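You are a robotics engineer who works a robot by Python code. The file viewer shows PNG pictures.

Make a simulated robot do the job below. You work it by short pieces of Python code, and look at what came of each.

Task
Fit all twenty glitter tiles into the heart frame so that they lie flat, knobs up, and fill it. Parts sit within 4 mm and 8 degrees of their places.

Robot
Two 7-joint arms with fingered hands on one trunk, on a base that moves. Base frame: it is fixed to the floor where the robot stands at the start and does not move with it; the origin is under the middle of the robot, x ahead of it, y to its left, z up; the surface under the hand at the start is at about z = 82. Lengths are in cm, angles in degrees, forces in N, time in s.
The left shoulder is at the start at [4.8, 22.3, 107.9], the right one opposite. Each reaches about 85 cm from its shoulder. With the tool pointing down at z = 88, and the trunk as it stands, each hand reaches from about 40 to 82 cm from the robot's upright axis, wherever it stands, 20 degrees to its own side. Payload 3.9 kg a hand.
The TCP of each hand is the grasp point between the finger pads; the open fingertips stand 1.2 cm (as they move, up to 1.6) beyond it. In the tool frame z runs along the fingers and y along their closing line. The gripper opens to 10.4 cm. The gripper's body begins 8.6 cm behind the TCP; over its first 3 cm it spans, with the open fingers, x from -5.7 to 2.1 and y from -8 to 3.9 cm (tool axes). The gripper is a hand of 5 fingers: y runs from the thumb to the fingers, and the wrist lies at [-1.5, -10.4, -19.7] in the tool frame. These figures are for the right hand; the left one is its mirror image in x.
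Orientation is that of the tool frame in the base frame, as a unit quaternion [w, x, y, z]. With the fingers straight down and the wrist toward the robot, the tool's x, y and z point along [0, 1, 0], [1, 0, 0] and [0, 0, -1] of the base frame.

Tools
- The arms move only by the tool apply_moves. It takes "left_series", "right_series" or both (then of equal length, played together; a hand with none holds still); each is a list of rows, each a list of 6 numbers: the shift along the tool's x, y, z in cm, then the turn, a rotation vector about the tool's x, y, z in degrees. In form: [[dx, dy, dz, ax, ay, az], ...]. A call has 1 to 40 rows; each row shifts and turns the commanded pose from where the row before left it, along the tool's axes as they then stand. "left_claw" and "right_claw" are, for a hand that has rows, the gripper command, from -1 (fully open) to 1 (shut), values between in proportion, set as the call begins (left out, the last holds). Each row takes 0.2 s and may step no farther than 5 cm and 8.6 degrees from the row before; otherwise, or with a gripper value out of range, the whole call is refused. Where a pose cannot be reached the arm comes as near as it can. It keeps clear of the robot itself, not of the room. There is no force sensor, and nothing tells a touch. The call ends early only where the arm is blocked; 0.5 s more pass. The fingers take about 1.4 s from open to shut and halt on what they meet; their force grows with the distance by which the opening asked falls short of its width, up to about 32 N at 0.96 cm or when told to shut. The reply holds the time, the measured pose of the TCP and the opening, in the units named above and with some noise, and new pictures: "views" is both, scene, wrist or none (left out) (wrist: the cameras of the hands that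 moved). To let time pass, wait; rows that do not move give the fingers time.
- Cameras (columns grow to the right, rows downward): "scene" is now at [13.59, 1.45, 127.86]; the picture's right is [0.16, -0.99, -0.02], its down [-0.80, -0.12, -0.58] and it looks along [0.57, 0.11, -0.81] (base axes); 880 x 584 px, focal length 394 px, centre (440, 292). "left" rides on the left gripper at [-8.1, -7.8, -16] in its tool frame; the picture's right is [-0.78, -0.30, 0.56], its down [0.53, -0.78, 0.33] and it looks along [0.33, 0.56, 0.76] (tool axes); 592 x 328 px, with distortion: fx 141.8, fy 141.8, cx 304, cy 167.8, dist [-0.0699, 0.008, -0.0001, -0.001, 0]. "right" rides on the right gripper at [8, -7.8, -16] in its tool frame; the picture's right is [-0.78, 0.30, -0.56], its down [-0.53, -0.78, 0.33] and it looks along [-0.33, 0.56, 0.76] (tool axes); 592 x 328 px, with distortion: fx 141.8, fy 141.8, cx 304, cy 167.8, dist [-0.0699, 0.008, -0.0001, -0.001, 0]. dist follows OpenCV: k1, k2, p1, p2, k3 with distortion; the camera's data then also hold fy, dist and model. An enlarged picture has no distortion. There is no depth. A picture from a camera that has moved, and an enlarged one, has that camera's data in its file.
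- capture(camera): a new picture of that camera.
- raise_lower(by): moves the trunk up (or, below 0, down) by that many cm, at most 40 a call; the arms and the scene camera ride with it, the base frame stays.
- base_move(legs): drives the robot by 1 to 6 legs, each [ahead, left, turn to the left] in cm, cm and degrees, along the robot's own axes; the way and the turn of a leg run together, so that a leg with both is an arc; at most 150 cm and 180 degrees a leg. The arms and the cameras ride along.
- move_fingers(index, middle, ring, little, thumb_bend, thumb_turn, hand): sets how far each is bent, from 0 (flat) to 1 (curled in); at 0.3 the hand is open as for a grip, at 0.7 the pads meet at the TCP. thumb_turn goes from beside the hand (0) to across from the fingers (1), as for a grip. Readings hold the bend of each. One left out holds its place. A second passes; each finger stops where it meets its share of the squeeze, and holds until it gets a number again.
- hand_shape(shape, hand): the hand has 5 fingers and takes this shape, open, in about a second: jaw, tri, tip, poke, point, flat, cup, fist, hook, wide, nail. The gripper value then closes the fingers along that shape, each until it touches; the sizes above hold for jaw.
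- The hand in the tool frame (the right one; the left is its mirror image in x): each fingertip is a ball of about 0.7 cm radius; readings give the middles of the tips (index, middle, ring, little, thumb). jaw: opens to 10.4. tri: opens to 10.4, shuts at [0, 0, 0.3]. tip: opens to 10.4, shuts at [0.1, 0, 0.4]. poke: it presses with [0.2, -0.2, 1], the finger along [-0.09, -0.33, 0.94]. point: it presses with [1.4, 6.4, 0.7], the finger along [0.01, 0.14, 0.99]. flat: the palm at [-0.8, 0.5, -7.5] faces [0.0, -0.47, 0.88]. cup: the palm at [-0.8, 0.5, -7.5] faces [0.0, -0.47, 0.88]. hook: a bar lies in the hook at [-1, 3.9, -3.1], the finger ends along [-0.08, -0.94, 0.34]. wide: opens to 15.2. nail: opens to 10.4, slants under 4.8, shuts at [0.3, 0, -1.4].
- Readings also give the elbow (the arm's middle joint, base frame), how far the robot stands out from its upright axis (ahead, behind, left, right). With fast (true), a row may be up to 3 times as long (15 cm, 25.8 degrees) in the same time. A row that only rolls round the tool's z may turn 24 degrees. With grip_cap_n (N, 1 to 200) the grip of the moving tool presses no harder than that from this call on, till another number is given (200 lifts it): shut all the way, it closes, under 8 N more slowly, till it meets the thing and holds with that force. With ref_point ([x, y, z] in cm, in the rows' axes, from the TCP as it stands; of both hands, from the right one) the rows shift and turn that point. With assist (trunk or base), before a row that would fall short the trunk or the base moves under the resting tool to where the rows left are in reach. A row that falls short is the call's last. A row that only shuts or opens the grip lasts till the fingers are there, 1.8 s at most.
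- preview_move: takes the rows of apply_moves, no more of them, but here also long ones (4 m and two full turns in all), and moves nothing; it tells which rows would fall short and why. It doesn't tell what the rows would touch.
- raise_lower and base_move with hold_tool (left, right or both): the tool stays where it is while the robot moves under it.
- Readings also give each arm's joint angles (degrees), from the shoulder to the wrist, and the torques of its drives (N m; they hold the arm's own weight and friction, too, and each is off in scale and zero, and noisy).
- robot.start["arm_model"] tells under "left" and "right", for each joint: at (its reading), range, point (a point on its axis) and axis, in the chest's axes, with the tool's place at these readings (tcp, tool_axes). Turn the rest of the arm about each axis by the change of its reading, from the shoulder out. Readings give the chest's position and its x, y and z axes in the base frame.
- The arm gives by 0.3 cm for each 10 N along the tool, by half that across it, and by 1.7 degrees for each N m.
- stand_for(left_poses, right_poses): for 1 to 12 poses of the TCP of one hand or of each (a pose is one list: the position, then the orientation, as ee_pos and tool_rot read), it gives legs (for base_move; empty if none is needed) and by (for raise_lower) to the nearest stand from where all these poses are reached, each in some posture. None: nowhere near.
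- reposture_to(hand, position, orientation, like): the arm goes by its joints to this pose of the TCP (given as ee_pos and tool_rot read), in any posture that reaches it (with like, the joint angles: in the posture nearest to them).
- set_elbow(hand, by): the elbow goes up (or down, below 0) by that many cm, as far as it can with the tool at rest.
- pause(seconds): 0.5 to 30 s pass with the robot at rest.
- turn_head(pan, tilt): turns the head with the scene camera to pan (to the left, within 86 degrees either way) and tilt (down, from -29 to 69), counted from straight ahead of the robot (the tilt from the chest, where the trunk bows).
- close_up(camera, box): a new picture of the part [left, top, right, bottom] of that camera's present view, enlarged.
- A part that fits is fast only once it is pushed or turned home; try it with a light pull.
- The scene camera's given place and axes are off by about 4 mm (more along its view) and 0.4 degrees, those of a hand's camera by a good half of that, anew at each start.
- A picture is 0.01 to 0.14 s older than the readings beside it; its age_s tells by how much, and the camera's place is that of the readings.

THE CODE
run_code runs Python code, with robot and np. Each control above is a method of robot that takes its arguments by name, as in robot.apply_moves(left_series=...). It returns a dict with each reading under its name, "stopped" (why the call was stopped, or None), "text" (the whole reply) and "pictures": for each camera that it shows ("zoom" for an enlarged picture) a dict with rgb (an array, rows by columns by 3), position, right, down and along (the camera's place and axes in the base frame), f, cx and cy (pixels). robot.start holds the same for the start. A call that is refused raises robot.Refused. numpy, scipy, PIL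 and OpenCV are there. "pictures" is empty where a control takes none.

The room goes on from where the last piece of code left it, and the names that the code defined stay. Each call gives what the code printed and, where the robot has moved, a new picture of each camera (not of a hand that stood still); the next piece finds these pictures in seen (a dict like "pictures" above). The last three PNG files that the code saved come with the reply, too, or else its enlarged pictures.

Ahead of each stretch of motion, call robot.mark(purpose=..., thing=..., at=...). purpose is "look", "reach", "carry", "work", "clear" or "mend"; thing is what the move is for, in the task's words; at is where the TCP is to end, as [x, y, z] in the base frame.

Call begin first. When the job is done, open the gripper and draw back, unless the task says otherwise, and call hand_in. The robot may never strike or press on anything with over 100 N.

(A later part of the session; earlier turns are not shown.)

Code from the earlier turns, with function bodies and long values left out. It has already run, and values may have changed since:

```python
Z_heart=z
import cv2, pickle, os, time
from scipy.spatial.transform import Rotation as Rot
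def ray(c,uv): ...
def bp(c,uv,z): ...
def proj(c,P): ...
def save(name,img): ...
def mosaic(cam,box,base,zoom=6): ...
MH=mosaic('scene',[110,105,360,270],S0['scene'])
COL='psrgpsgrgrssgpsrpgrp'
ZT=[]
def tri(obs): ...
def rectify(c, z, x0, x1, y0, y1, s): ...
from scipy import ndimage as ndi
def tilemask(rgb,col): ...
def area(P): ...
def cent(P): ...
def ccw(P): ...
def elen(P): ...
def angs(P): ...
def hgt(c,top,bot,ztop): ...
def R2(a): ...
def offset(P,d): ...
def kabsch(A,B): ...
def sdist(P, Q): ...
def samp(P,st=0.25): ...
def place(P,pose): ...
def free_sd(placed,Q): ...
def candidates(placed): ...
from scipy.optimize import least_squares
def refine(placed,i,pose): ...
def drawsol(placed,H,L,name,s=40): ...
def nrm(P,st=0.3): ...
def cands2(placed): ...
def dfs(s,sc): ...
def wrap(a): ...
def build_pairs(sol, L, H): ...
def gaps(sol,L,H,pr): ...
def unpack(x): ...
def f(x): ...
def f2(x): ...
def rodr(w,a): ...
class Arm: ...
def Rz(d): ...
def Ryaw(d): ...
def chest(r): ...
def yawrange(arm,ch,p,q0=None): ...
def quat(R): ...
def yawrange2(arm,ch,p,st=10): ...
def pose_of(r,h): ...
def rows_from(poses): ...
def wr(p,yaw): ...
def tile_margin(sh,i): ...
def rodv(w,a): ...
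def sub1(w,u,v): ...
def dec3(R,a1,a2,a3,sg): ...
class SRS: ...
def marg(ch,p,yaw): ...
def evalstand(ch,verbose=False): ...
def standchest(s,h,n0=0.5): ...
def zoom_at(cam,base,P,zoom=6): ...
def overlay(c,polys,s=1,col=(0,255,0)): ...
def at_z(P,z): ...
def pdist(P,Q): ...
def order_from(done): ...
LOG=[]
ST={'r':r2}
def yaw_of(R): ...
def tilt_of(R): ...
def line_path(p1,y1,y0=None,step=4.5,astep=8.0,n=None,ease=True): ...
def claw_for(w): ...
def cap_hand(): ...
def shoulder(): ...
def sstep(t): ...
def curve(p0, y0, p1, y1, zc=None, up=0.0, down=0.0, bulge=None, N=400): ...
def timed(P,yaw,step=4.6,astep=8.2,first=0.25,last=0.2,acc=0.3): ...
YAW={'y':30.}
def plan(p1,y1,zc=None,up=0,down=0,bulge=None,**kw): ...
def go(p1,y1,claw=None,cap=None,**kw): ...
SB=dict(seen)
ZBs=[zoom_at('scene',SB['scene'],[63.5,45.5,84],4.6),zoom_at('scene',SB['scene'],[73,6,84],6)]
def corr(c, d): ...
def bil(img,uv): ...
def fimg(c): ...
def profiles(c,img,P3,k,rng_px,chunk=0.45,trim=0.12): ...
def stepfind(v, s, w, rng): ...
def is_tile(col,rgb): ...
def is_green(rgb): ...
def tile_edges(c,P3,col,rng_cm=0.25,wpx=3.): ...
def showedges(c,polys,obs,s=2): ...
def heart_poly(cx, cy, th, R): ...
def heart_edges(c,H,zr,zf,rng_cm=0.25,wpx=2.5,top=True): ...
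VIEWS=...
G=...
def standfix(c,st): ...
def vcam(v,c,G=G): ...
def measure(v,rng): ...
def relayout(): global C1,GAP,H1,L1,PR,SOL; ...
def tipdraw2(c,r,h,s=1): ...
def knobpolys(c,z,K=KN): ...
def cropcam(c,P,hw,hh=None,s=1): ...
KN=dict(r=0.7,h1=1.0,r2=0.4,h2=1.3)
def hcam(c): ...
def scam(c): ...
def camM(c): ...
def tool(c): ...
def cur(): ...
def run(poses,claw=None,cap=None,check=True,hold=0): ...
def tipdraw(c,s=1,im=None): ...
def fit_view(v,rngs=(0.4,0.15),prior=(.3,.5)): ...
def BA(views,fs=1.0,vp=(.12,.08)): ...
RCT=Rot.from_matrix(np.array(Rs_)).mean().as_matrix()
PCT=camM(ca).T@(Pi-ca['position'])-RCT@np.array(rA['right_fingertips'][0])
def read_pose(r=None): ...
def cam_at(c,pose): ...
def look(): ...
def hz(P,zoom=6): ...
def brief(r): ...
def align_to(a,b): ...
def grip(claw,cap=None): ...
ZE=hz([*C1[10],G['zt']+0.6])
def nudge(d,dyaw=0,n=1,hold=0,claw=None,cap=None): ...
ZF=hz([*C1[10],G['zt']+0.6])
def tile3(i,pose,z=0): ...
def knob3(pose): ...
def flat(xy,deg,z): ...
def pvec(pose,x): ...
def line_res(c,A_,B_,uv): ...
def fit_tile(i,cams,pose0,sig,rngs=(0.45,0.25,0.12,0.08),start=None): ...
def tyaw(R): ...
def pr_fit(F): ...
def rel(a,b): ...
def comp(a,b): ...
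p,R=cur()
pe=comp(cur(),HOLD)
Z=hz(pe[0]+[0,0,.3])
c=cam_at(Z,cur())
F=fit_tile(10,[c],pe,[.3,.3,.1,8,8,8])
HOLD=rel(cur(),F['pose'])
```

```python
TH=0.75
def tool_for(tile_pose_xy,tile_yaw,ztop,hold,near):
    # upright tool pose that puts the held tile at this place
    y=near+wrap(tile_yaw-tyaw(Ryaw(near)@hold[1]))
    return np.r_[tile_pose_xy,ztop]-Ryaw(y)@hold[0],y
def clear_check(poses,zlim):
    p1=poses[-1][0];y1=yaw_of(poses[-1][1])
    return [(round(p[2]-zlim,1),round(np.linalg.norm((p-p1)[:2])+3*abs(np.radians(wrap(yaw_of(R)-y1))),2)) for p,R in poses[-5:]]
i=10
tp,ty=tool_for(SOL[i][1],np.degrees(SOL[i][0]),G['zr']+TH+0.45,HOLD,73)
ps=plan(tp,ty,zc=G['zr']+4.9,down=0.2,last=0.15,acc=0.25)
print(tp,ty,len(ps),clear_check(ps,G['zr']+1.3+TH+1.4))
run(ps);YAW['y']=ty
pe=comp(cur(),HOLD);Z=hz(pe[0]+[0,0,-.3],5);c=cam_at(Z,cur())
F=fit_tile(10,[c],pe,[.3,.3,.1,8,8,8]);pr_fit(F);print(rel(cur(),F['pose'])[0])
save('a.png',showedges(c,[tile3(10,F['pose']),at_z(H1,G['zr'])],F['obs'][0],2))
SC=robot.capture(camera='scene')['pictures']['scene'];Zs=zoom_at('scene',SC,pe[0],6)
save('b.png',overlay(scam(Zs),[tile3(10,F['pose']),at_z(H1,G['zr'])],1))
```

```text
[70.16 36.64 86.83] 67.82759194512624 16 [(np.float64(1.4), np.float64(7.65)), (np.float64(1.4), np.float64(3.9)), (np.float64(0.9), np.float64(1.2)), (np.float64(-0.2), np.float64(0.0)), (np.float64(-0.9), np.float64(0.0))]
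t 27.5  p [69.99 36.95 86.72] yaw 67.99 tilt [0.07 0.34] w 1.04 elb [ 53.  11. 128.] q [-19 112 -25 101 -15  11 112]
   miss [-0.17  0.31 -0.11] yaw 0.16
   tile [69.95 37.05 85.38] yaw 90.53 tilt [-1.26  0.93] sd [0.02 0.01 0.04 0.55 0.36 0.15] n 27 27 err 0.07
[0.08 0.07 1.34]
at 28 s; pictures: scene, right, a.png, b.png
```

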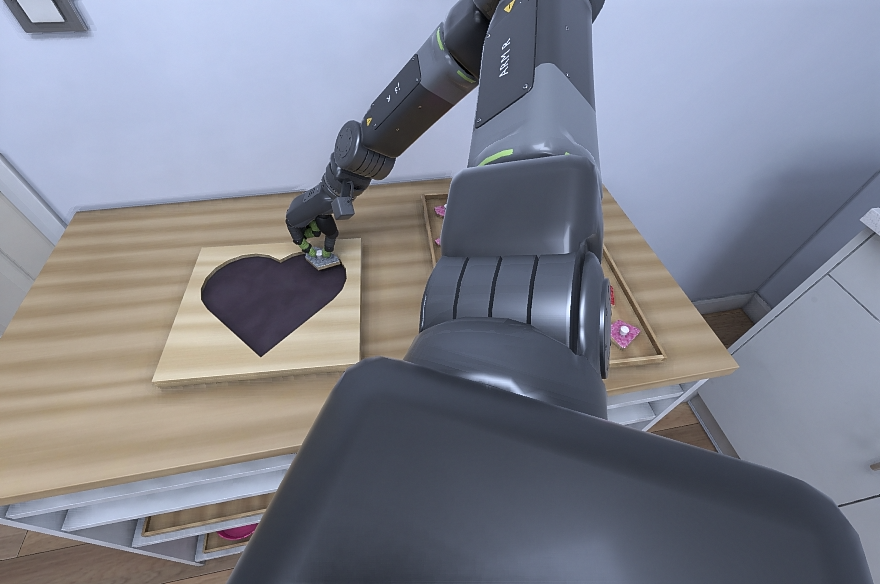

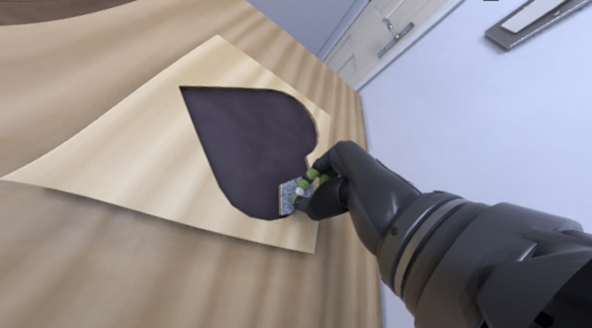

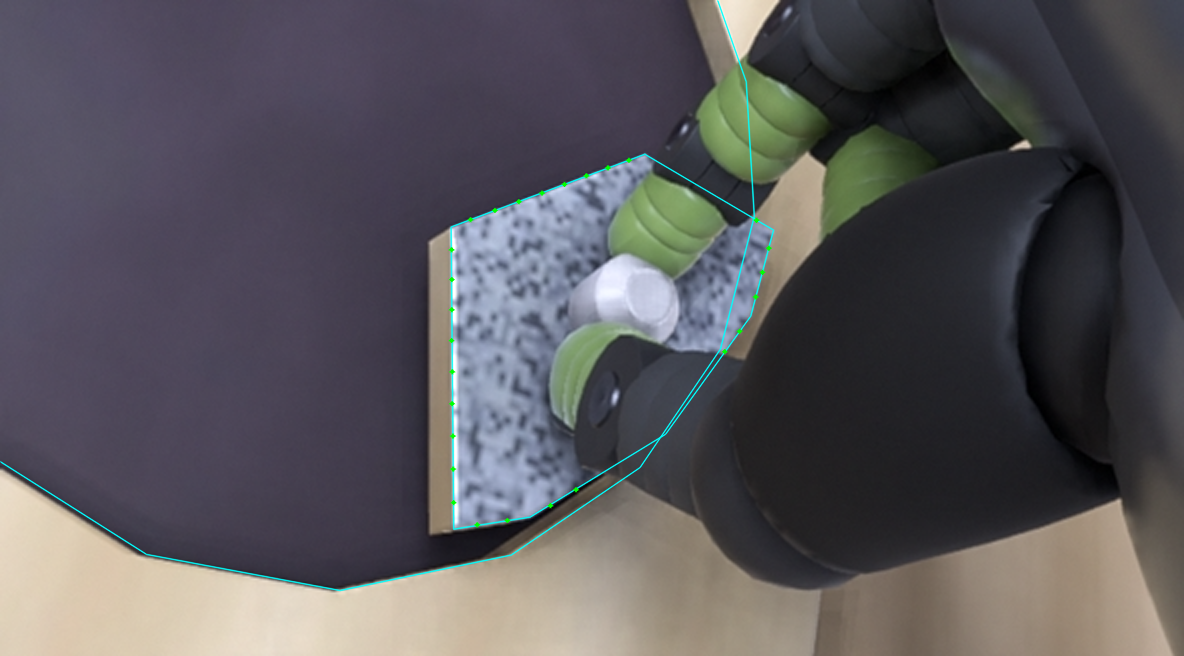

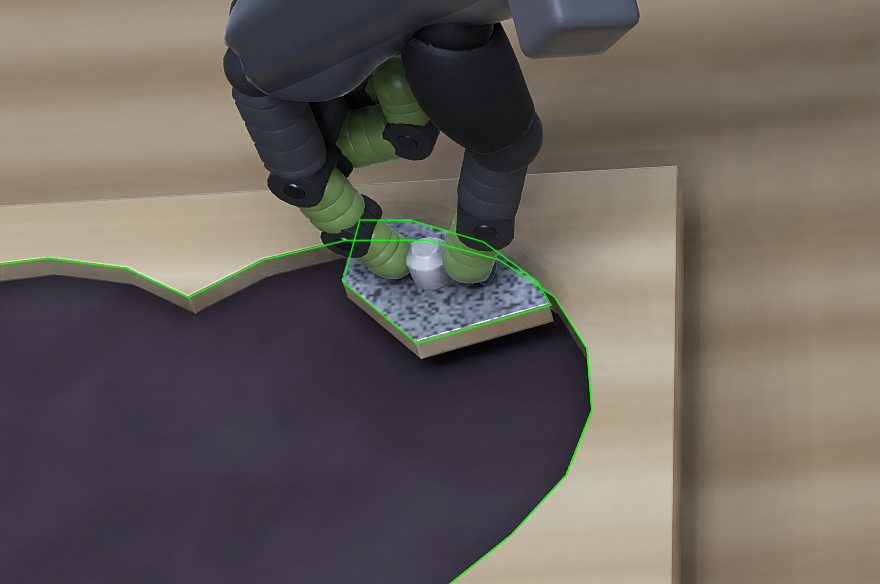

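```python
TS=50.;TN=400
gx=(np.arange(TN)-TN/2+.5)/TS;GX,GY=np.meshgrid(gx,gx)   # col = tile x, row = tile y
def rect_tile(c,pose):
    p,R=pose;M=camM(c);Hm=np.array([[c['f'],0,c['cx']-.5],[0,c['f'],c['cy']-.5],[0,0,1]])@M.T@np.c_[R[:,0],R[:,1],p-c['position']]@np.array([[1/TS,0,gx[0]],[0,1/TS,gx[0]],[0,0,1]])
    g=fimg(c)@np.array([.3,.55,.15],np.float32)
    im=cv2.warpPerspective(g,Hm,(TN,TN),flags=cv2.INTER_CUBIC|cv2.WARP_INVERSE_MAP,borderValue=0)
    ok=cv2.warpPerspective(np.ones_like(g),Hm,(TN,TN),flags=cv2.INTER_NEAREST|cv2.WARP_INVERSE_MAP)>0
    return im,ok
def band(im,m):
    m=m.astype(np.float32);l=np.log(np.maximum(im,0)+15)
    a=cv2.GaussianBlur(l*m,(0,0),1.1)/(cv2.GaussianBlur(m,(0,0),1.1)+1e-4);b=cv2.GaussianBlur(l*m,(0,0),6)/(cv2.GaussianBlur(m,(0,0),6)+1e-4)
    return ((a-b)*m).astype(np.float32)
def polymask(P,er=0):
    m=np.zeros((TN,TN),np.uint8);cv2.fillPoly(m,[(((P-gx[0])*TS)*16).round().astype(np.int32)],1,8,4)
    return cv2.erode(m,np.ones((2*er+1,)*2,np.uint8))>0 if er else m>0
def knobshadow(c,pose):
    cl=pose[1].T@(c['position']-pose[0]);m=np.zeros((TN,TN),bool)
    for h,r_ in ((0,.78),(.33,.78),(.66,.8),(1.,.8),(1.3,.52)):
        k=cl[2]/(cl[2]-h);m|=(GX-cl[0]*(1-k))**2+(GY-cl[1]*(1-k))**2<(r_*k)**2
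    return m
TPL={}
def make_tpl(i):
    pose=flat(C1[i],0,G['zt']);num=np.zeros((TN,TN),np.float32);den=num.copy();pm=polymask(L1[i],3)
    ref=None
    for v in [VIEWS[0]]+[VIEWS[k] for k in (3,9,11)]:
        for z in ([ZT[i]] if v is VIEWS[0] else v['ims']):
            c=vcam(v,z);d=pose[0]-c['position'];dep=d@c['along']
            if dep<3: continue
            uv=proj(c,pose[0])[0]
            if not(-60<uv[0]<z['rgb'].shape[1]+60 and -60<uv[1]<z['rgb'].shape[0]+60): continue
            im,ok=rect_tile(c,pose);m=pm&cv2.erode(ok.astype(np.uint8),np.ones((7,7)))&~knobshadow(c,pose);m=m>0
            if m.sum()<500: continue
            b=band(im,m);b/=b[m].std();res=c['f']/dep*abs(d[2])/np.linalg.norm(d)*(1 if v['cam']=='scene' else .7)
            if ref is None: ref=(b,m)
            else:
                mm=(m&ref[1]).astype(np.float32);bl=lambda a:cv2.GaussianBlur(a*mm,(0,0),9)
                ncc=bl(b*ref[0])/np.sqrt(bl(b*b)*bl(ref[0]**2)+1e-6)
                m=m&(cv2.erode((ncc>0.55).astype(np.uint8),np.ones((9,9)))>0)
            w=m*res**3;num+=b*w;den+=w
    ok=den>0;T=np.where(ok,num/np.maximum(den,1e-6),0).astype(np.float32)
    hw=14;cov=cv2.boxFilter(ok.astype(np.float32),-1,(2*hw+1,)*2)
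    pts=[(r_,c_) for r_ in range(hw+8,TN-hw-8,18) for c_ in range(hw+8,TN-hw-8,18) if cov[r_,c_]>0.85]
    TPL[i]=dict(T=T,ok=ok,pts=pts,pm=pm)
for i in range(20): make_tpl(i)
print([len(TPL[i]['pts']) for i in range(20)])
def tex_obs(i,c,pose,rng_cm,thr=0.6):
    p,R=pose;dep=(p-c['position'])@c['along']
    if dep<4: return None
    uv=proj(c,p)[0];mg=3*c['f']/dep;Hh,Ww=c['rgb'].shape[:2]
    if not(-mg<uv[0]<Ww+mg and -mg<uv[1]<Hh+mg): return None
    im,ok=rect_tile(c,pose);t=TPL[i];n=int(np.ceil(rng_cm*TS));hw=14
    m=ok if n>8 else ok&t['pm']&~knobshadow(c,pose)
    b=np.pad(band(im,m),n);okp=cv2.boxFilter(m.astype(np.float32),-1,(2*hw+1,)*2)
    X=[];Y=[];Q=[]
    for r_,c_ in t['pts']:
        if okp[r_,c_]<0.8: continue
        s=cv2.matchTemplate(b[r_-hw:r_+hw+2*n+1,c_-hw:c_+hw+2*n+1],t['T'][r_-hw:r_+hw+1,c_-hw:c_+hw+1],cv2.TM_CCOEFF_NORMED)
        a0,a1=np.unravel_index(s.argmax(),s.shape)
        if s[a0,a1]<thr or min(a0,a1)==0 or max(a0,a1)==2*n: continue
        gy_=(s[a0+1,a1]-s[a0-1,a1])/2;gx_=(s[a0,a1+1]-s[a0,a1-1])/2
        hxy=(s[a0+1,a1+1]+s[a0-1,a1-1]-s[a0+1,a1-1]-s[a0-1,a1+1])/4
        Hs=np.array([[s[a0,a1+1]-2*s[a0,a1]+s[a0,a1-1],hxy],[hxy,s[a0+1,a1]-2*s[a0,a1]+s[a0-1,a1]]])
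        if np.linalg.det(Hs)<=1e-7: continue
        o=np.clip(-np.linalg.solve(Hs,[gx_,gy_]),-1,1)
        X.append([gx[c_],gx[r_],0]);Y.append([gx[c_]+(a1-n+o[0])/TS,gx[r_]+(a0-n+o[1])/TS,0]);Q.append(s[a0,a1])
    if not X: return None
    X=np.array(X);Y=np.array(Y);Q=np.array(Q)
    if len(X)>=4:
        A_,inl=cv2.estimateAffine2D(X[:,:2]*TS,Y[:,:2]*TS,method=cv2.RANSAC,ransacReprojThreshold=2.5)
        if A_ is None or inl.sum()<4 or np.abs(np.linalg.svd(A_[:,:2])[1]-1).max()>0.2: return None
        k=inl.ravel()>0;X,Y,Q=X[k],Y[k],Q[k]
    elif n>8: return None
    return X,proj(c,Y@R.T+p),Q
for cc in (c,scam(Zs)):
    t0=time.time();o=tex_obs(10,cc,F['pose'],0.3);print(len(o[0]),np.round(np.sort(o[2])[::4],2),(o[1]-proj(cc,o[0]@F['pose'][1].T+F['pose'][0])).mean(0),(o[1]-proj(cc,o[0]@F['pose'][1].T+F['pose'][0])).std(0),time.time()-t0)
save('a.png',np.vstack([np.hstack([np.clip(128+50*TPL[i]['T'][30:370,30:370],0,255) for i in range(k,k+5)]) for k in (0,5,10,15)]))
# frame corners
def frame_edges(c,FR,rng_cm,wpx=2.):
    img=fimg(c);out=[];w=int(2*wpx);P=at_z(FR,G['zr'])
    for k in range(4):
        for a in np.arange(0,1,0.125):
            A_=P[k]+(P[(k+1)%4]-P[k])*a;B_=P[k]+(P[(k+1)%4]-P[k])*(a+.125);dep=((A_+B_)/2-c['position'])@c['along']
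            if dep<5: continue
            rg=max(2.,rng_cm*c['f']/dep);o=profiles(c,img,np.array([A_,B_]),0,np.ceil(rg+2*wpx+1),1.2,0.05)
            if o is None: continue
            prof,s,uv,nn,X=o
            for q in range(len(prof)):
                if np.isnan(prof[q]).any(): continue
                f=stepfind(prof[q]@np.array([.33,.34,.33]),s,w,rg)
                if f is None: continue
                d,g,j=f;ci=prof[q,max(0,j-2*w):j-2].mean(0);co=prof[q,j+3:j+2*w].mean(0)
                wood=lambda x:x[0]>x[2]+3 and x[0]>=x[1]-1
                if g>8 and wood(ci) and wood(co): out.append((k,uv[q]+d*nn[q],X[q],g))
    return out
c=vcam(VIEWS[0],Z_heart);FR=ccw(bp(c,[(483,519),(816,157),(384,48),(5,348)],G['zr'])[:,:2]);print(FR,elen(FR))
c=vcam(VIEWS[10],SB['scene']);print(bp(c,[(153,382),(360,363),(360,240),(201,248)],G['zr']))
```

```text
[59, 87, 59, 63, 79, 68, 77, 77, 60, 105, 96, 63, 136, 105, 62, 75, 92, 69, 65, 87]
53 [0.67 0.77 0.82 0.89 0.91 0.96 0.98 0.98 0.98 0.98 0.99 0.99 0.99 0.99] [0.   0.18] [0.29 0.18] 0.11809372901916504
52 [0.62 0.78 0.87 0.92 0.94 0.96 0.97 0.97 0.98 0.98 0.98 0.99 0.99] [-1.4  -1.84] [0.17 0.16] 0.027673959732055664
[[46.51 35.42]
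 [73.8  28.75]
 [80.96 57.93]
 [53.51 63.72]] [28.09 30.04 28.05 29.15]
[[53.71 64.52 84.25]
 [46.53 35.25 84.25]
 [73.48 28.89 84.25]
 [81.21 58.09 84.25]]
at 28 s; pictures: a.png
```

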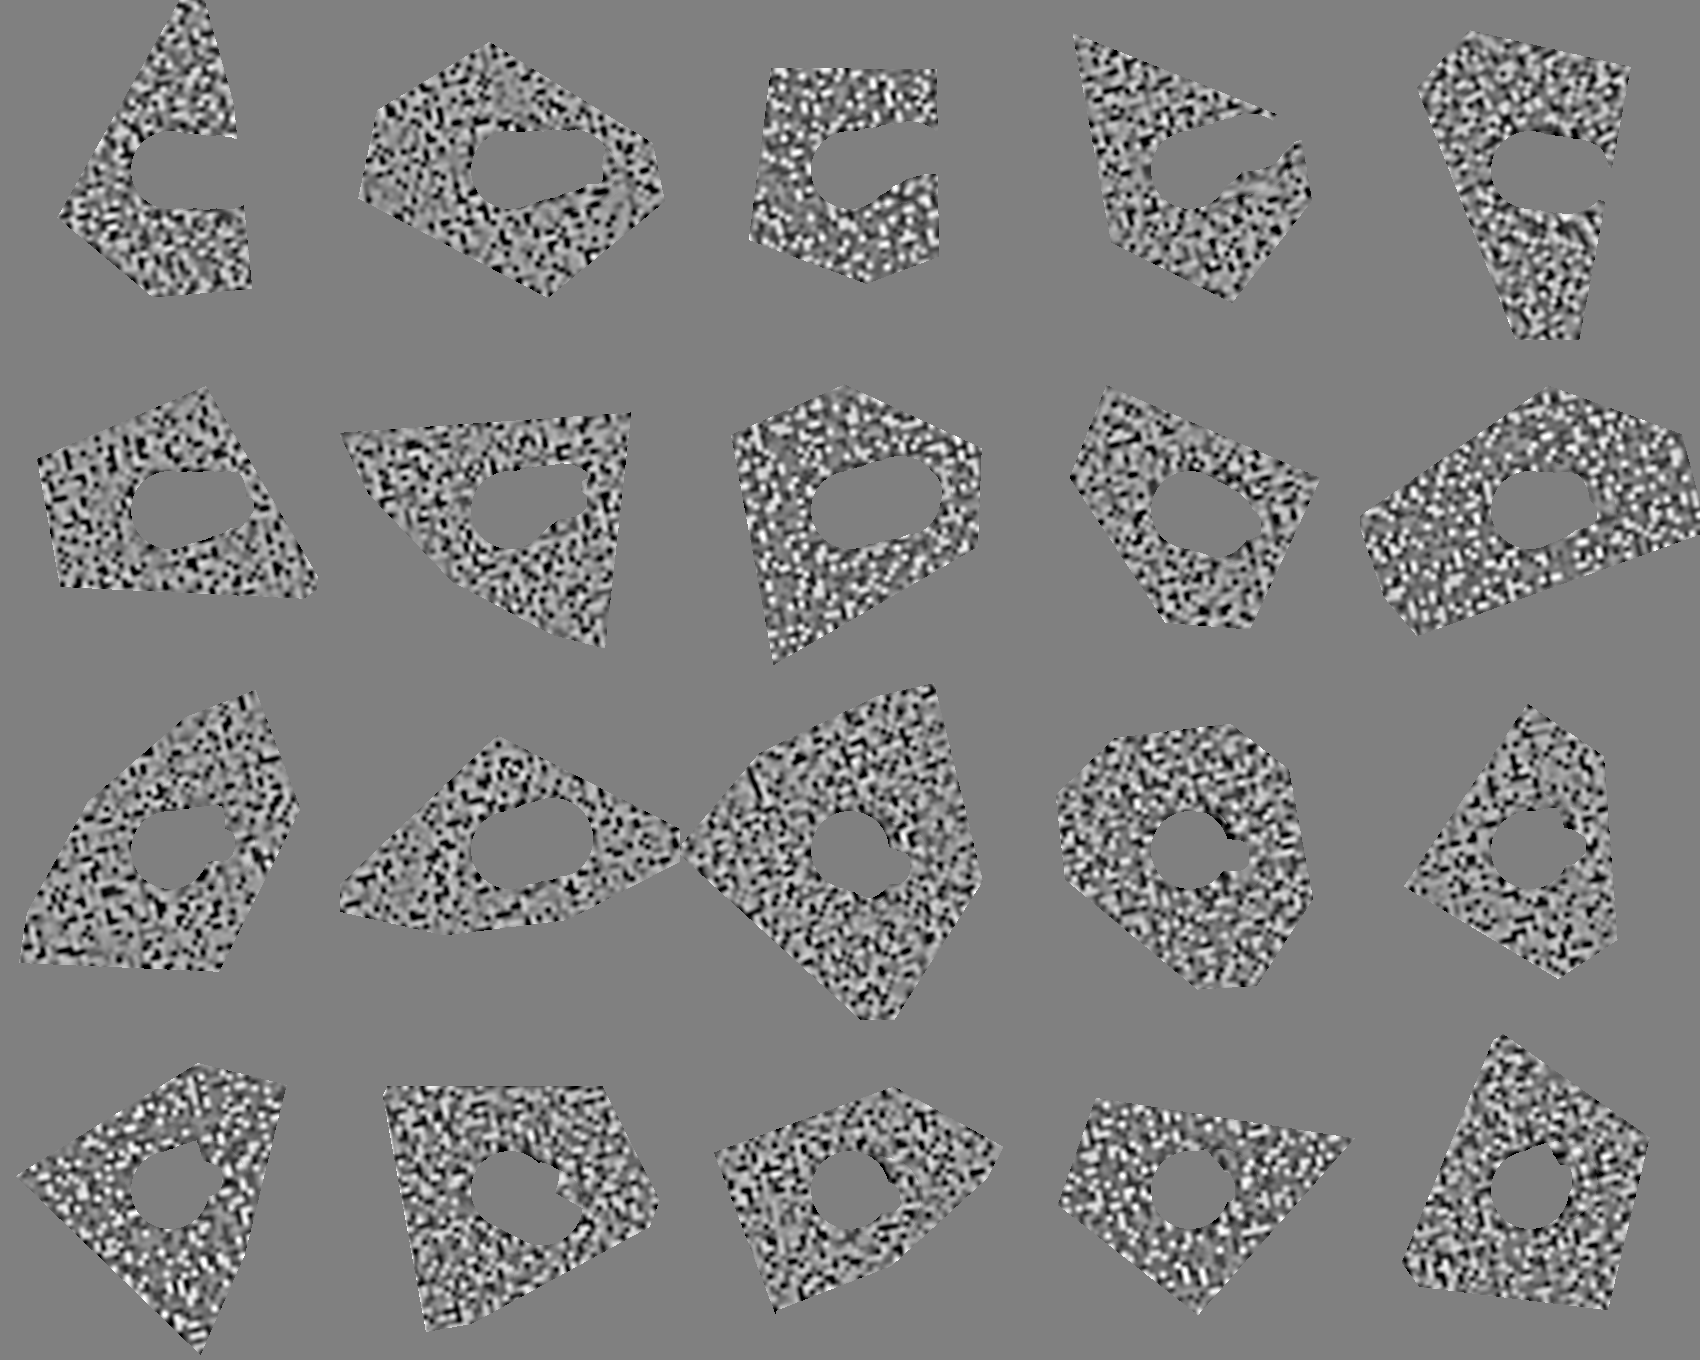

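```python
def scene_zooms(pts=((69,53.5),(68,38),(57,55),(55.5,40)),zoom=6):
    SC=robot.capture(camera='scene')['pictures']['scene']
    return [zoom_at('scene',SC,[*p,84.2],zoom) for p in pts]
FR=np.array([[46.52,35.35],[73.65,28.8],[81.0,58.0],[53.7,64.5]])
def movecam(c,d):
    o=dict(c);o['position']=c['position']+d[:3];M=Rot.from_rotvec(np.radians(d[3:])).as_matrix()@camM(c);o['right'],o['down'],o['along']=M.T;return o
def withpose(z,c):
    fimg(z);o=dict(z)
    for k in ('position','right','down','along'): o[k]=c[k]
    return o
PL={}
def survey(views,objs,rngs=((0.3,0.35),(0.1,0.12),(0.06,0.08)),frame=True,freeFR=False):
    # views: dict(c=prior camera, ims, sig); objs: i -> (pose, sig)
    global FR
    ids=list(objs);nv=len(views);x=np.zeros(6*(nv+len(ids))+8)
    sig=np.r_[np.concatenate([v['sig'] for v in views]+[objs[i][1] for i in ids]),np.full(8,1. if freeFR else 1e-5)]
    pc=lambda k:x[6*k:6*k+6]
    for re,rt in rngs:
        B=[]
        for k,v in enumerate(views):
            cv_=movecam(v['c'],pc(k));E={};Tx={}
            for z in v['ims']:
                c=withpose(z,cv_);nz=lambda uv:(uv-[c['cx'],c['cy']])/c['f']
                if frame and v.get('frame',True):
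                    for o in heart_edges(c,H1,G['zr'],G['zr']-G['dep'],re):
                        if any(sdist(tile3(j,objs[j][0])[:,:2],o[2][None,:2])[0]<(0.9 if j in PL else 0.25) for j in ids if np.linalg.norm(objs[j][0][0][:2]-o[2][:2])<5): continue
                        key=(int(o[4]),o[0],round(o[2][0],2),round(o[2][1],2))
                        if key not in E or E[key][-1]<c['f']: E[key]=(o[0]+(0 if o[4] else 20),o[0]+(1 if o[0]<19 else -19)+(0 if o[4] else 20),*nz(o[1]),c['f']*(1 if o[4] else .5))
                    for o in frame_edges(c,FR+x[-8:].reshape(4,2),re):
                        key=(2,o[0],round(o[2][0],2),round(o[2][1],2))
                        if key not in E or E[key][-1]<c['f']: E[key]=(40+o[0],40+(o[0]+1)%4,*nz(o[1]),c['f']*.7)
                for n,i in enumerate(ids):
                    o=tex_obs(i,c,pvec(objs[i][0],pc(nv+n)),rt)
                    if o is None: continue
                    for X,uv,q in zip(*o):
                        key=(round(X[0],2),round(X[1],2));w=c['f']*min(1,(q-.5)*2.5)*0.6
                        d=Tx.setdefault(n,{})
                        if key not in d or d[key][-1]<w: d[key]=(*X,*nz(uv),w)
            if E: B.append((k,None,np.array(list(E.values()))))
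            for n,d in Tx.items(): B.append((k,n,np.array(list(d.values()))))
        def bres(b,x):
            k,n,o=b;c=movecam(views[k]['c'],x[6*k:6*k+6]);M=camM(c)
            if n is None:
                X=np.vstack([at_z(H1,G['zr']),at_z(H1,G['zr']-G['dep']),at_z(FR+x[-8:].reshape(4,2),G['zr'])]);Y=(X-c['position'])@M
                nn=np.cross(Y[o[:,0].astype(int)],Y[o[:,1].astype(int)]);return (nn[:,0]*o[:,2]+nn[:,1]*o[:,3]+nn[:,2])/np.linalg.norm(nn[:,:2],axis=1)*o[:,4]
            p,R=pvec(objs[ids[n]][0],x[6*(nv+n):6*(nv+n)+6]);Y=(o[:,:3]@R.T+p-c['position'])@M
            return ((Y[:,:2]/Y[:,2:]-o[:,3:5])*o[:,5:]).ravel()
        for it,fs in enumerate((20,6,2,1,.6) if rt>0.2 else (2,.8,.5,.5)):
            A_=np.diag(1/sig**2);g=x/sig**2
            for b in B:
                idx=list(range(6*b[0],6*b[0]+6))+(list(range(len(x)-8,len(x))) if b[1] is None else list(range(6*(nv+b[1]),6*(nv+b[1])+6)))
                e=bres(b,x);J=np.empty((len(e),len(idx)))
                for m,j in enumerate(idx):
                    x2=x.copy();x2[j]+=1e-5;J[:,m]=(bres(b,x2)-e)/1e-5
                w=1/(1+(e/fs)**2)/0.35**2;A_[np.ix_(idx,idx)]+=J.T@(J*w[:,None]);g[idx]+=J.T@(w*e)
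            x=x-np.linalg.solve(A_,g)
    sd=np.sqrt(np.diag(np.linalg.inv(A_)))
    if freeFR: FR=FR+x[-8:].reshape(4,2)
    out=dict(cams=[movecam(v['c'],pc(k)) for k,v in enumerate(views)],dc=[pc(k) for k in range(nv)],pose={i:pvec(objs[i][0],pc(nv+n)) for n,i in enumerate(ids)},
        d={i:pc(nv+n) for n,i in enumerate(ids)},sd={i:sd[6*(nv+n):6*(nv+n)+6] for n,i in enumerate(ids)},sdc=sd[:6*nv].reshape(-1,6),
        st={(b[0],'f' if b[1] is None else ids[b[1]]):(len(b[2]),round(float(np.median(np.abs(bres(b,x)))),2)) for b in B})
    return out
SS=scene_zooms()+scene_zooms(((73,31),(77,55),(52,59),(48,38)))
old=[dict(c=vcam(VIEWS[0],MH[0]),ims=MH,sig=[.01]*3+[.01]*3),dict(c=vcam(VIEWS[10],ZBs[0]),ims=[ZBs[0]],sig=[.01]*6)]
HZ=[Z]+[hz(P,z) for P,z in (([62,40,84.2],2.5),([72,52,84.2],3),([60,52,84.2],2.5),([66,31,84.2],2.5))]
vs=dict(c=scam(SS[0]),ims=SS,sig=[.15]*3+[.1]*3);vh=dict(c=cam_at(Z,read_pose()),ims=HZ,sig=[.1]*3+[.15]*3)
t0=time.time()
o=survey([vs,vh]+old,{10:(F['pose'],[.3,.3,.3,5,5,5])},rngs=((0.4,0.35),(0.15,0.12),(0.06,0.08)),freeFR=True)
print(time.time()-t0,o['st'],o['dc'],o['sdc'][:2]);print(FR,elen(FR),angs(FR))
p,R=o['pose'][10];print(p,tyaw(R),tilt_of(R),o['sd'][10])
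c=o['cams'][1];print('tool',c['position']+camM(c)@PCT,read_pose()[0])
o1=survey([vh],{10:(F['pose'],[.3,.3,.3,5,5,5])});p,R=o1['pose'][10];print('hand only',p,tyaw(R),tilt_of(R),o1['sd'][10],o1['st'])
```

```text
4.669116497039795 {(0, 'f'): (235, 0.15), (0, 10): (51, 0.03), (1, 'f'): (194, 0.13), (1, 10): (55, 0.04), (2, 'f'): (276, 0.24), (3, 'f'): (218, 0.09)} [array([ 0.03, -0.06,  0.02,  0.03,  0.05,  0.01]), array([ 0.12,  0.04, -0.01, -0.03,  0.1 , -0.13]), array([ 0.01,  0.01, -0.01, -0.  ,  0.  ,  0.  ]), array([-0., -0.,  0.,  0.,  0.,  0.])] [[0.01 0.02 0.02 0.01 0.02 0.01]
 [0.01 0.01 0.01 0.03 0.03 0.02]]
[[46.46 35.45]
 [73.69 28.72]
 [80.9  57.9 ]
 [53.68 64.63]] [28.05 30.06 28.04 30.07] [90.   89.99 90.02 89.99]
[70.07 37.06 85.32] 90.4837770824257 [-1.16  0.6 ] [0.01 0.   0.01 0.17 0.15 0.08]
tool [70.09 36.95 86.69] [69.99 36.95 86.72]
hand only [70.05 37.05 85.36] 90.4627421486812 [-1.09  0.65] [0.02 0.01 0.04 0.31 0.24 0.1 ] {(0, 'f'): (195, 0.06), (0, 10): (55, 0.02)}
at 28 s; pictures: 167_zoom.png, 168_zoom.png, 169_zoom.png
```

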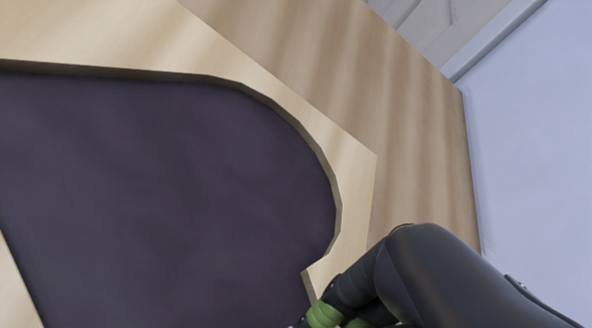

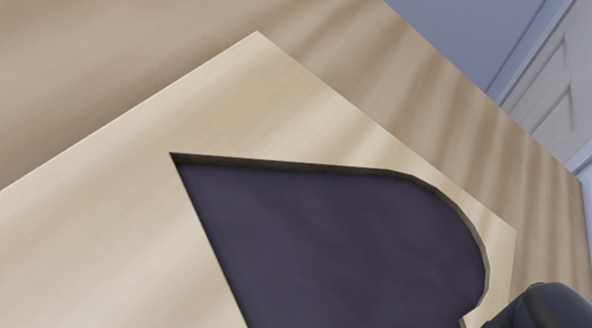

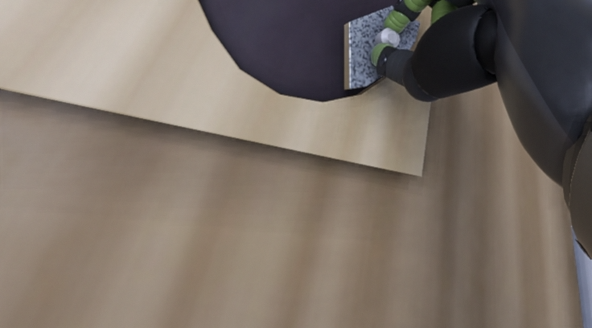

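```python
def inv(a): return -a[1].T@a[0],a[1].T
def set_from(o,i=None,k=1):
    c=o['cams'][k];ST['tool']=(c['position']+camM(c)@PCT,camM(c)@RCT)
    if i is not None: ST['tile']=o['pose'][i];ST['hold']=rel(cur(),ST['tile'])
def lerp_pose(a,b,t): return a[0]+(b[0]-a[0])*t,Rot.from_rotvec(Rot.from_matrix(b[1]@a[1].T).as_rotvec()*t).as_matrix()@a[1]
def move_tile(tp,fr_xy=(1,),fr_z=(1,),hold=0,claw=None):
    a=cur();b=comp(tp,inv(ST['hold']));ps=[a]
    for s,t in zip(fr_xy,fr_z):
        p,R=lerp_pose(a,b,s);p=p.copy();p[2]=a[0][2]+(b[0][2]-a[0][2])*t;ps.append((p,R))
    return run(ps,claw,check=False,hold=hold)
def hand_zooms(P):
    Zs=[hz(P,5)];c=cam_at(ST['c'],cur())
    return Zs+[hz([*q,84.2],2.5) for q in ([62,40],[72,52],[60,52],[71,37])]
FLAT=[.05,.05,.01,.1,.1,1.]
def look_heart(i,prior=None,sig=(.3,.3,.3,4,4,5),show=True,nscene=4):
    pe=prior if prior is not None else comp(read_pose(),ST['hold'])
    HZ=hand_zooms(pe[0]);SS=scene_zooms()
    vs=dict(c=scam(SS[0]),ims=SS,sig=[.15]*3+[.1]*3);vh=dict(c=cam_at(HZ[0],read_pose()),ims=HZ,sig=[.1]*3+[.15]*3)
    objs={j:(PL[j],FLAT) for j in PL if j!=i};objs[i]=(pe,list(sig))
    o=survey([vs,vh],objs);set_from(o,i);ST['o']=o;ST['HZ']=HZ;ST['SS']=SS
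    for j in PL:
        if j!=i:
            if np.linalg.norm(o['d'][j][:2])>0.03 or abs(o['d'][j][5])>0.6: print('   tile',j,'moved',o['d'][j][[0,1,5]])
            PL[j]=o['pose'][j]
    p,R=o['pose'][i]
    print('   tile %d off place mm'%i,10*(p[:2]-SOL[i][1]),'z %.2f'%(p[2]-G['zr']),'yaw %.2f'%wrap(tyaw(R)-np.degrees(SOL[i][0])),'tilt',tilt_of(R),'hold',ST['hold'][0],'n',o['st'].get((0,i)),o['st'].get((1,i)),'vis-read',cur()[0]-read_pose()[0])
    if show: showheart(i)
    return o
def showheart(i,name='a.png'):
    o=ST['o'];polys=[tile3(j,o['pose'][j]) for j in o['pose']]+[at_z(H1,G['zr'])]
    a=overlay(withpose(ST['HZ'][0],o['cams'][1]),[],1.5)
    P=o['pose'][i][0];cs=[withpose(z,o['cams'][0]) for z in ST['SS']];c=min(cs,key=lambda c:np.abs((proj(c,P)[0]-[440,292])/[440,292]).max())
    b=overlay(cropcam(c,P,200,164),[],1.5);save(name,np.hstack([a,b]))
set_from(o,10)
print(SOL[10],ST['hold'][0])
u=np.array([-0.6,0.8])
move_tile(flat(SOL[10][1]+0.2*u,np.degrees(SOL[10][0]),G['zr']+0.06),(0.8,1,1,1),(0.1,0.4,0.75,1))
print('aim',10*0.2*u);o=look_heart(10)
```

```text
(np.float64(1.6154311802130557), array([70.17, 36.72])) [0.06 0.08 1.37]
t 28.8  p [70.07 36.7  85.76] yaw 69.96 tilt [-1.16  0.67] w 1.02 elb [ 54.  10. 127.] q [-20 108 -22  98 -20  14 114]
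   miss [-0.04 -0.06  0.08] yaw 0.04
aim [-1.2  1.6]
   tile 10 off place mm [-0.54  1.14] z 0.16 yaw 0.90 tilt [ 0.09 -0.21] hold [0.04 0.09 1.37] n (51, 0.04) (55, 0.03) vis-read [0.09 0.02 0.01]
at 29 s; pictures: scene, right, a.png
```

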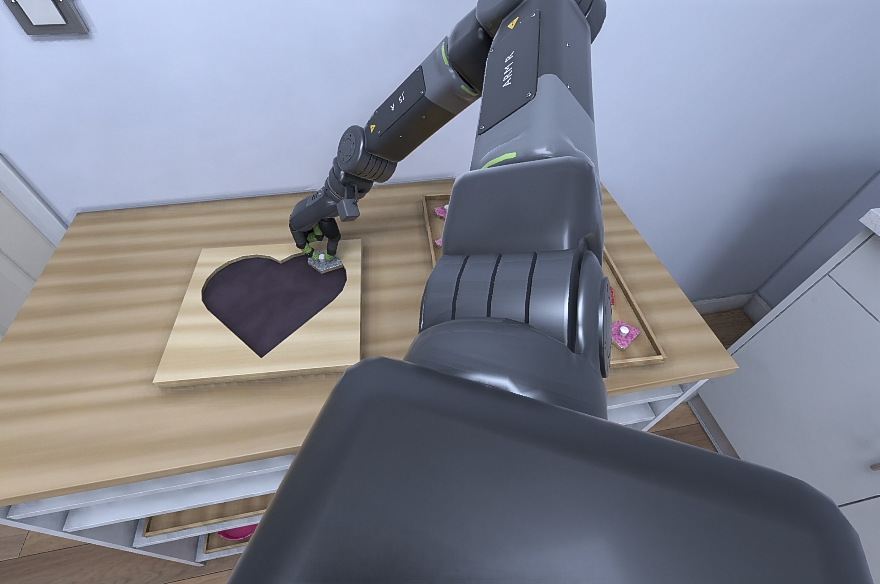

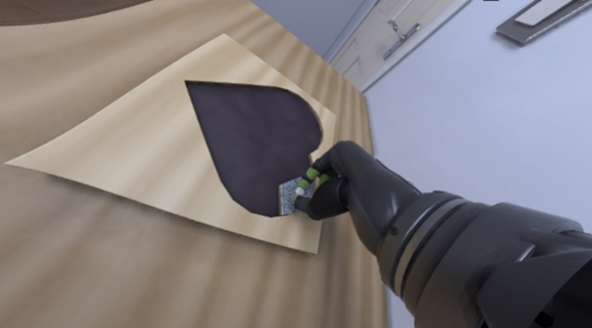

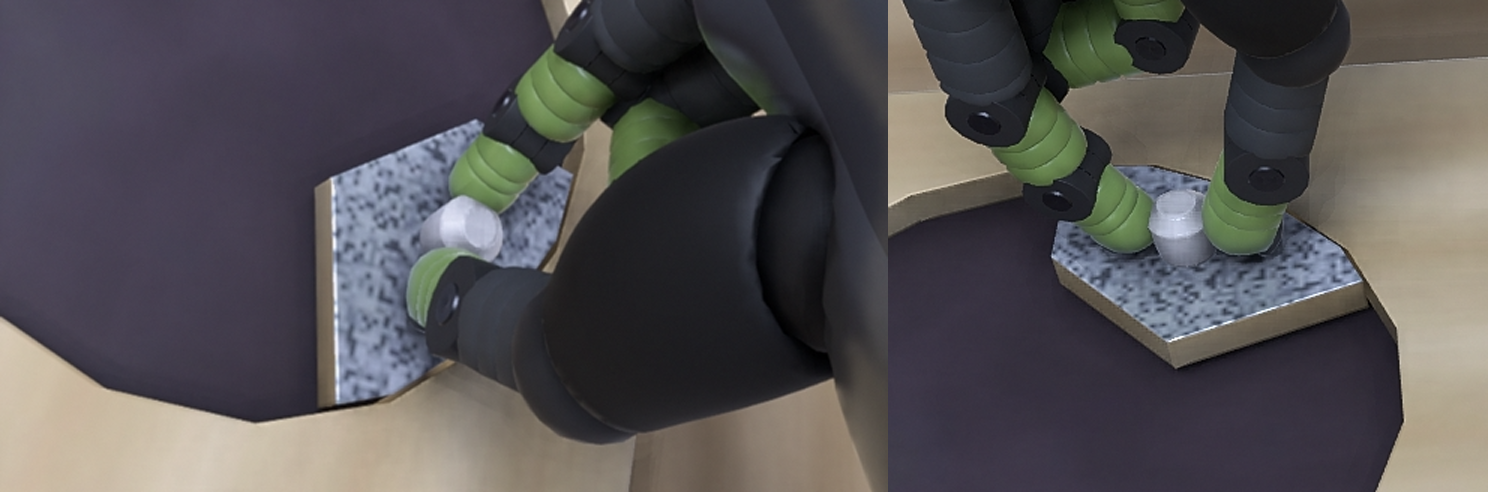

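```python
move_tile(flat(SOL[10][1]-0.03*u,np.degrees(SOL[10][0]),G['zr']-0.02),(0.7,1),(0.4,1))
print('aim',-10*0.03*u);o=look_heart(10)
print(ST['r']['right_fingertips'])
```

```text
t 29.5  p [70.07 36.62 85.67] yaw 69.38 tilt [-1.27  0.7 ] w 1.02 elb [ 53.  10. 127.] q [-21 108 -22  98 -20  14 114]
   miss [-0.16  0.03  0.08] yaw 0.45
aim [ 0.18 -0.24]
   tile 10 off place mm [-0.29  0.45] z 0.06 yaw 0.39 tilt [ 0.16 -0.22] hold [0.05 0.08 1.36] n (51, 0.02) (55, 0.02) vis-read [ 0.12  0.04 -0.  ]
[[0.07, 1.06, 0.46], [-0.75, -0.12, -5.93], [-2.55, -0.45, -6.55], [-3.68, -0.59, -7.03], [0.05, -1.16, 0.32]]
at 29 s; pictures: scene, a.png
```

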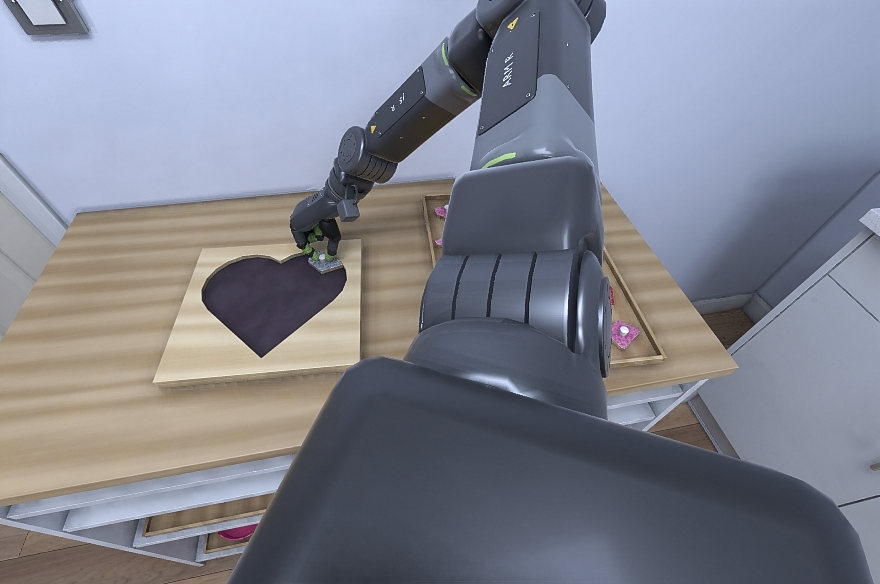

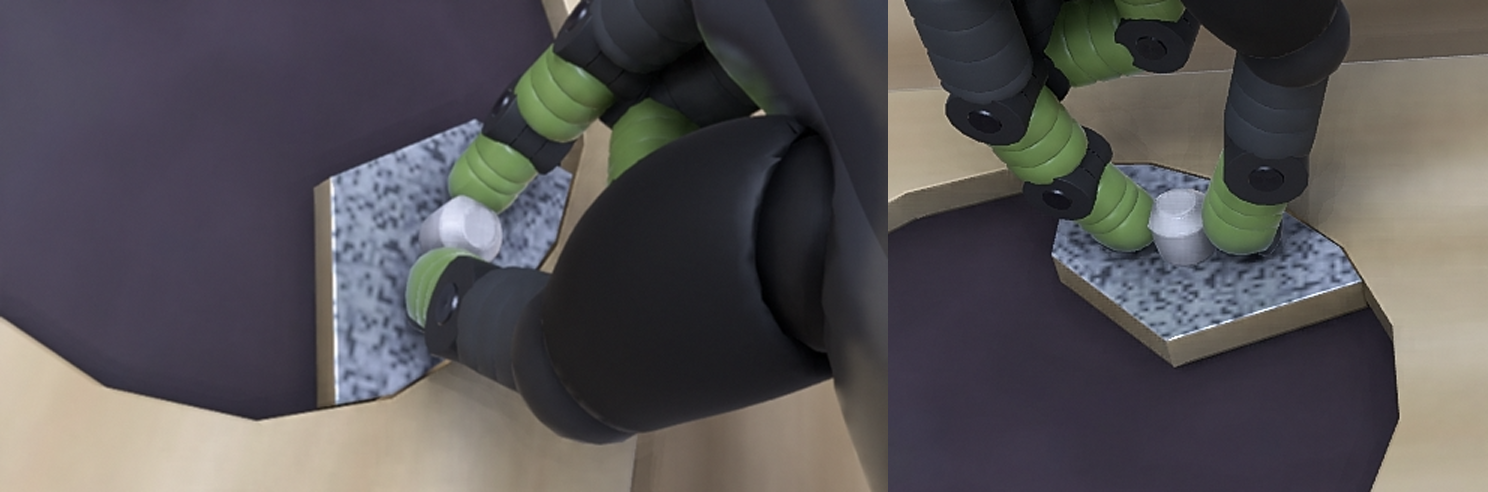

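```python
c=withpose(ST['HZ'][0],o['cams'][1]);pose=o['pose'][10]
def side_profile(c,i,pose):
    P=tile3(i,pose)
    for k in range(len(P)):
        a,b=P[k],P[(k+1)%len(P)];e=(b-a)/np.linalg.norm(b-a);n=np.array([e[1],-e[0],0]);v=c['position']-(a+b)/2
        if n@v/v[2]<0.3: continue
        zs=np.arange(-0.2,1.2,0.01);X=a+(b-a)*np.linspace(.2,.8,30)[:,None]
        uv=proj(c,(X[:,None]-zs[None,:,None]*pose[1][:,2]).reshape(-1,3)).reshape(30,-1,2)
        pr=bil(fimg(c),uv).mean(0)@[1,0,0];g=np.gradient(ndi.gaussian_filter1d(pr,1.5));m=zs>0.4
        print(k,'bottom edge at',zs[m][g[m].argmin()].round(3),'top',zs[~m][g[~m].argmin()].round(3))
side_profile(c,10,pose)
for z in ST['SS'][1:2]: side_profile(withpose(z,o['cams'][0]),10,pose)
for l in LOG[-4:]: print(l[1]['right_joint torques'],l[1]['chest position'],l[1]['right_joint angles'])
print(robot.pause.__doc__)
look();print(robot.capture(camera='right')['text'])
```

```text
6 bottom edge at 0.78 top 0.01
5 bottom edge at 0.77 top 0.01
6 bottom edge at 0.79 top 0.0
[-5.39, 10.93, 5.76, -2.33, -0.15, -0.44, -0.08] [5.71, 36.59, 118.57] [46.0, 139.2, -116.8, 119.0, -4.8, -20.1, 138.3]
[8.14, 14.81, 7.31, -2.36, 0.18, -0.31, -0.1] [5.91, 36.85, 118.42] [-19.2, 111.7, -24.6, 100.8, -15.2, 10.7, 112.1]
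[8.0, 14.09, 7.45, -2.44, 0.12, -0.21, -0.11] [5.9, 36.7, 118.62] [-20.5, 108.2, -22.2, 97.8, -20.0, 14.5, 113.5]
[7.2, 14.31, 7.79, -2.78, 0.12, -0.32, -0.12] [5.9, 36.7, 118.62] [-20.6, 108.2, -22.3, 97.8, -19.9, 14.1, 113.7]
None
taken
at 29 s; pictures: none, as the robot has not moved
```

```python
TH=0.8;ZS=G['zr']+0.05
nudge([0.015,-0.02,0.08]);o=look_heart(10,show=False)
```

```text
t 30.0  p [70.14 36.57 85.73] yaw 69.13 tilt [-1.38  0.72] w 1.02 elb [ 54.  10. 127.] q [-20 108 -23  98 -20  14 114]
   miss [ 0.06 -0.03 -0.02] yaw -0.25
   tile 10 off place mm [-0.6   0.33] z 0.14 yaw 0.39 tilt [ 0.19 -0.22] hold [0.05 0.08 1.35] n (51, 0.03) (55, 0.02) vis-read [0.02 0.07 0.01]
at 30 s; pictures: scene, 207_zoom.png, 208_zoom.png, 209_zoom.png
```

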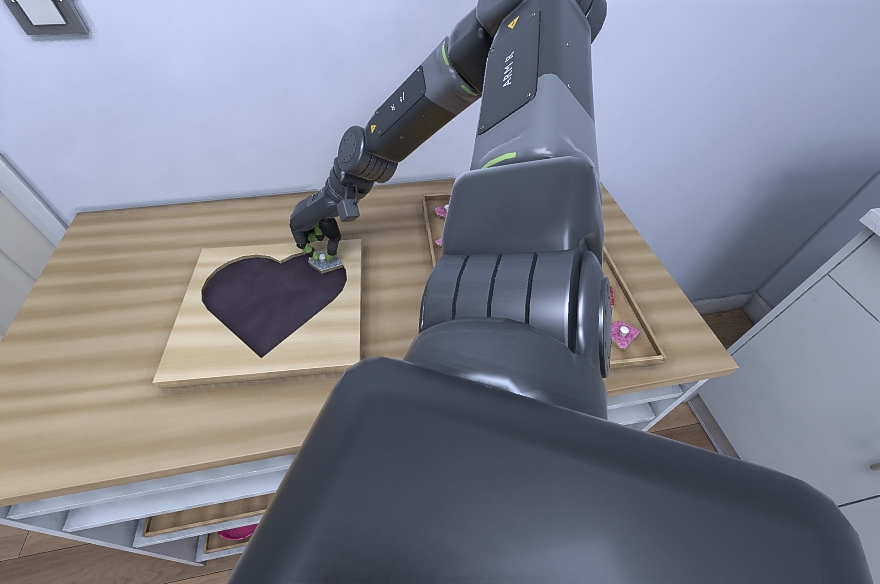

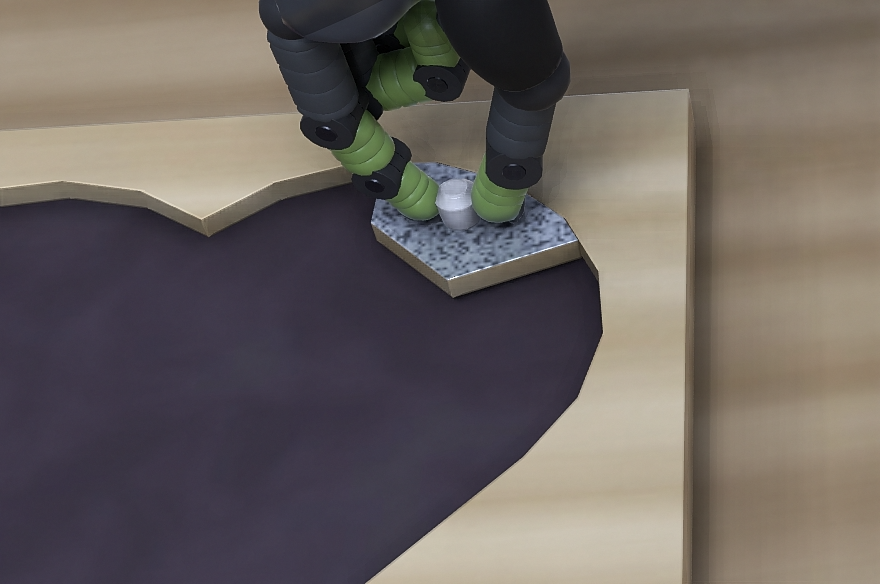

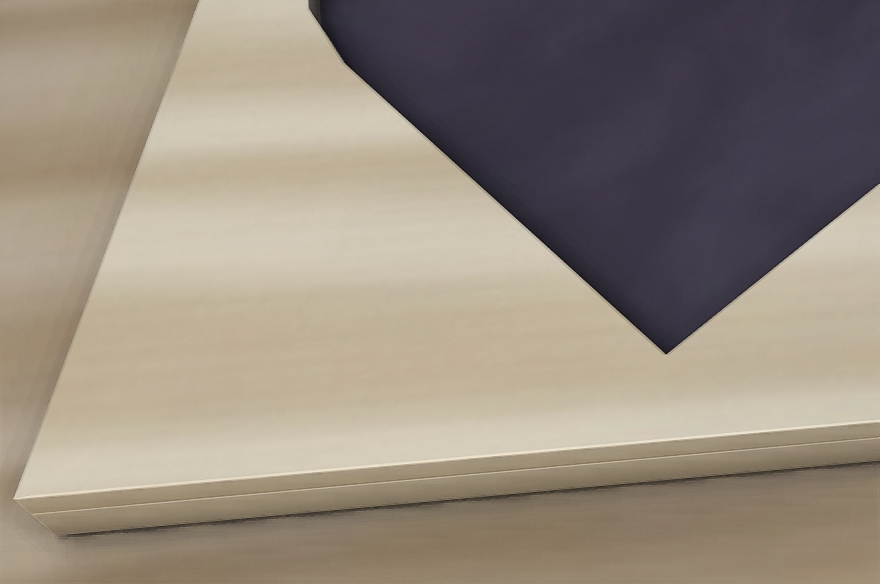

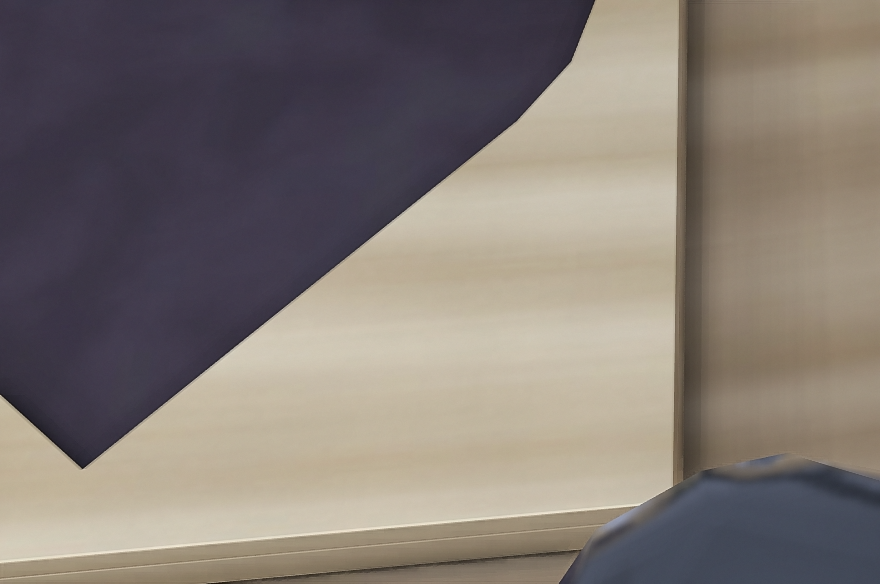

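```python
move_tile(flat(SOL[10][1]-0.09*u,np.degrees(SOL[10][0]),G['zr']+0.0),(0.7,1),(0.2,1))
print('aim',-10*0.09*u);o=look_heart(10)
```

```text
t 30.8  p [70.13 36.46 85.64] yaw 68.80 tilt [-0.99  0.3 ] w 0.96 elb [ 54.  11. 127.] q [-22 109 -22  98 -20  13 114]
   miss [-0.14 -0.08  0.04] yaw -0.12
aim [ 0.54 -0.72]
   tile 10 off place mm [ 0.4  -0.36] z -0.00 yaw -0.29 tilt [0.02 0.02] hold [0.06 0.08 1.36] n (52, 0.02) (55, 0.03) vis-read [ 0.13  0.12 -0.04]
at 31 s; pictures: scene, a.png
```

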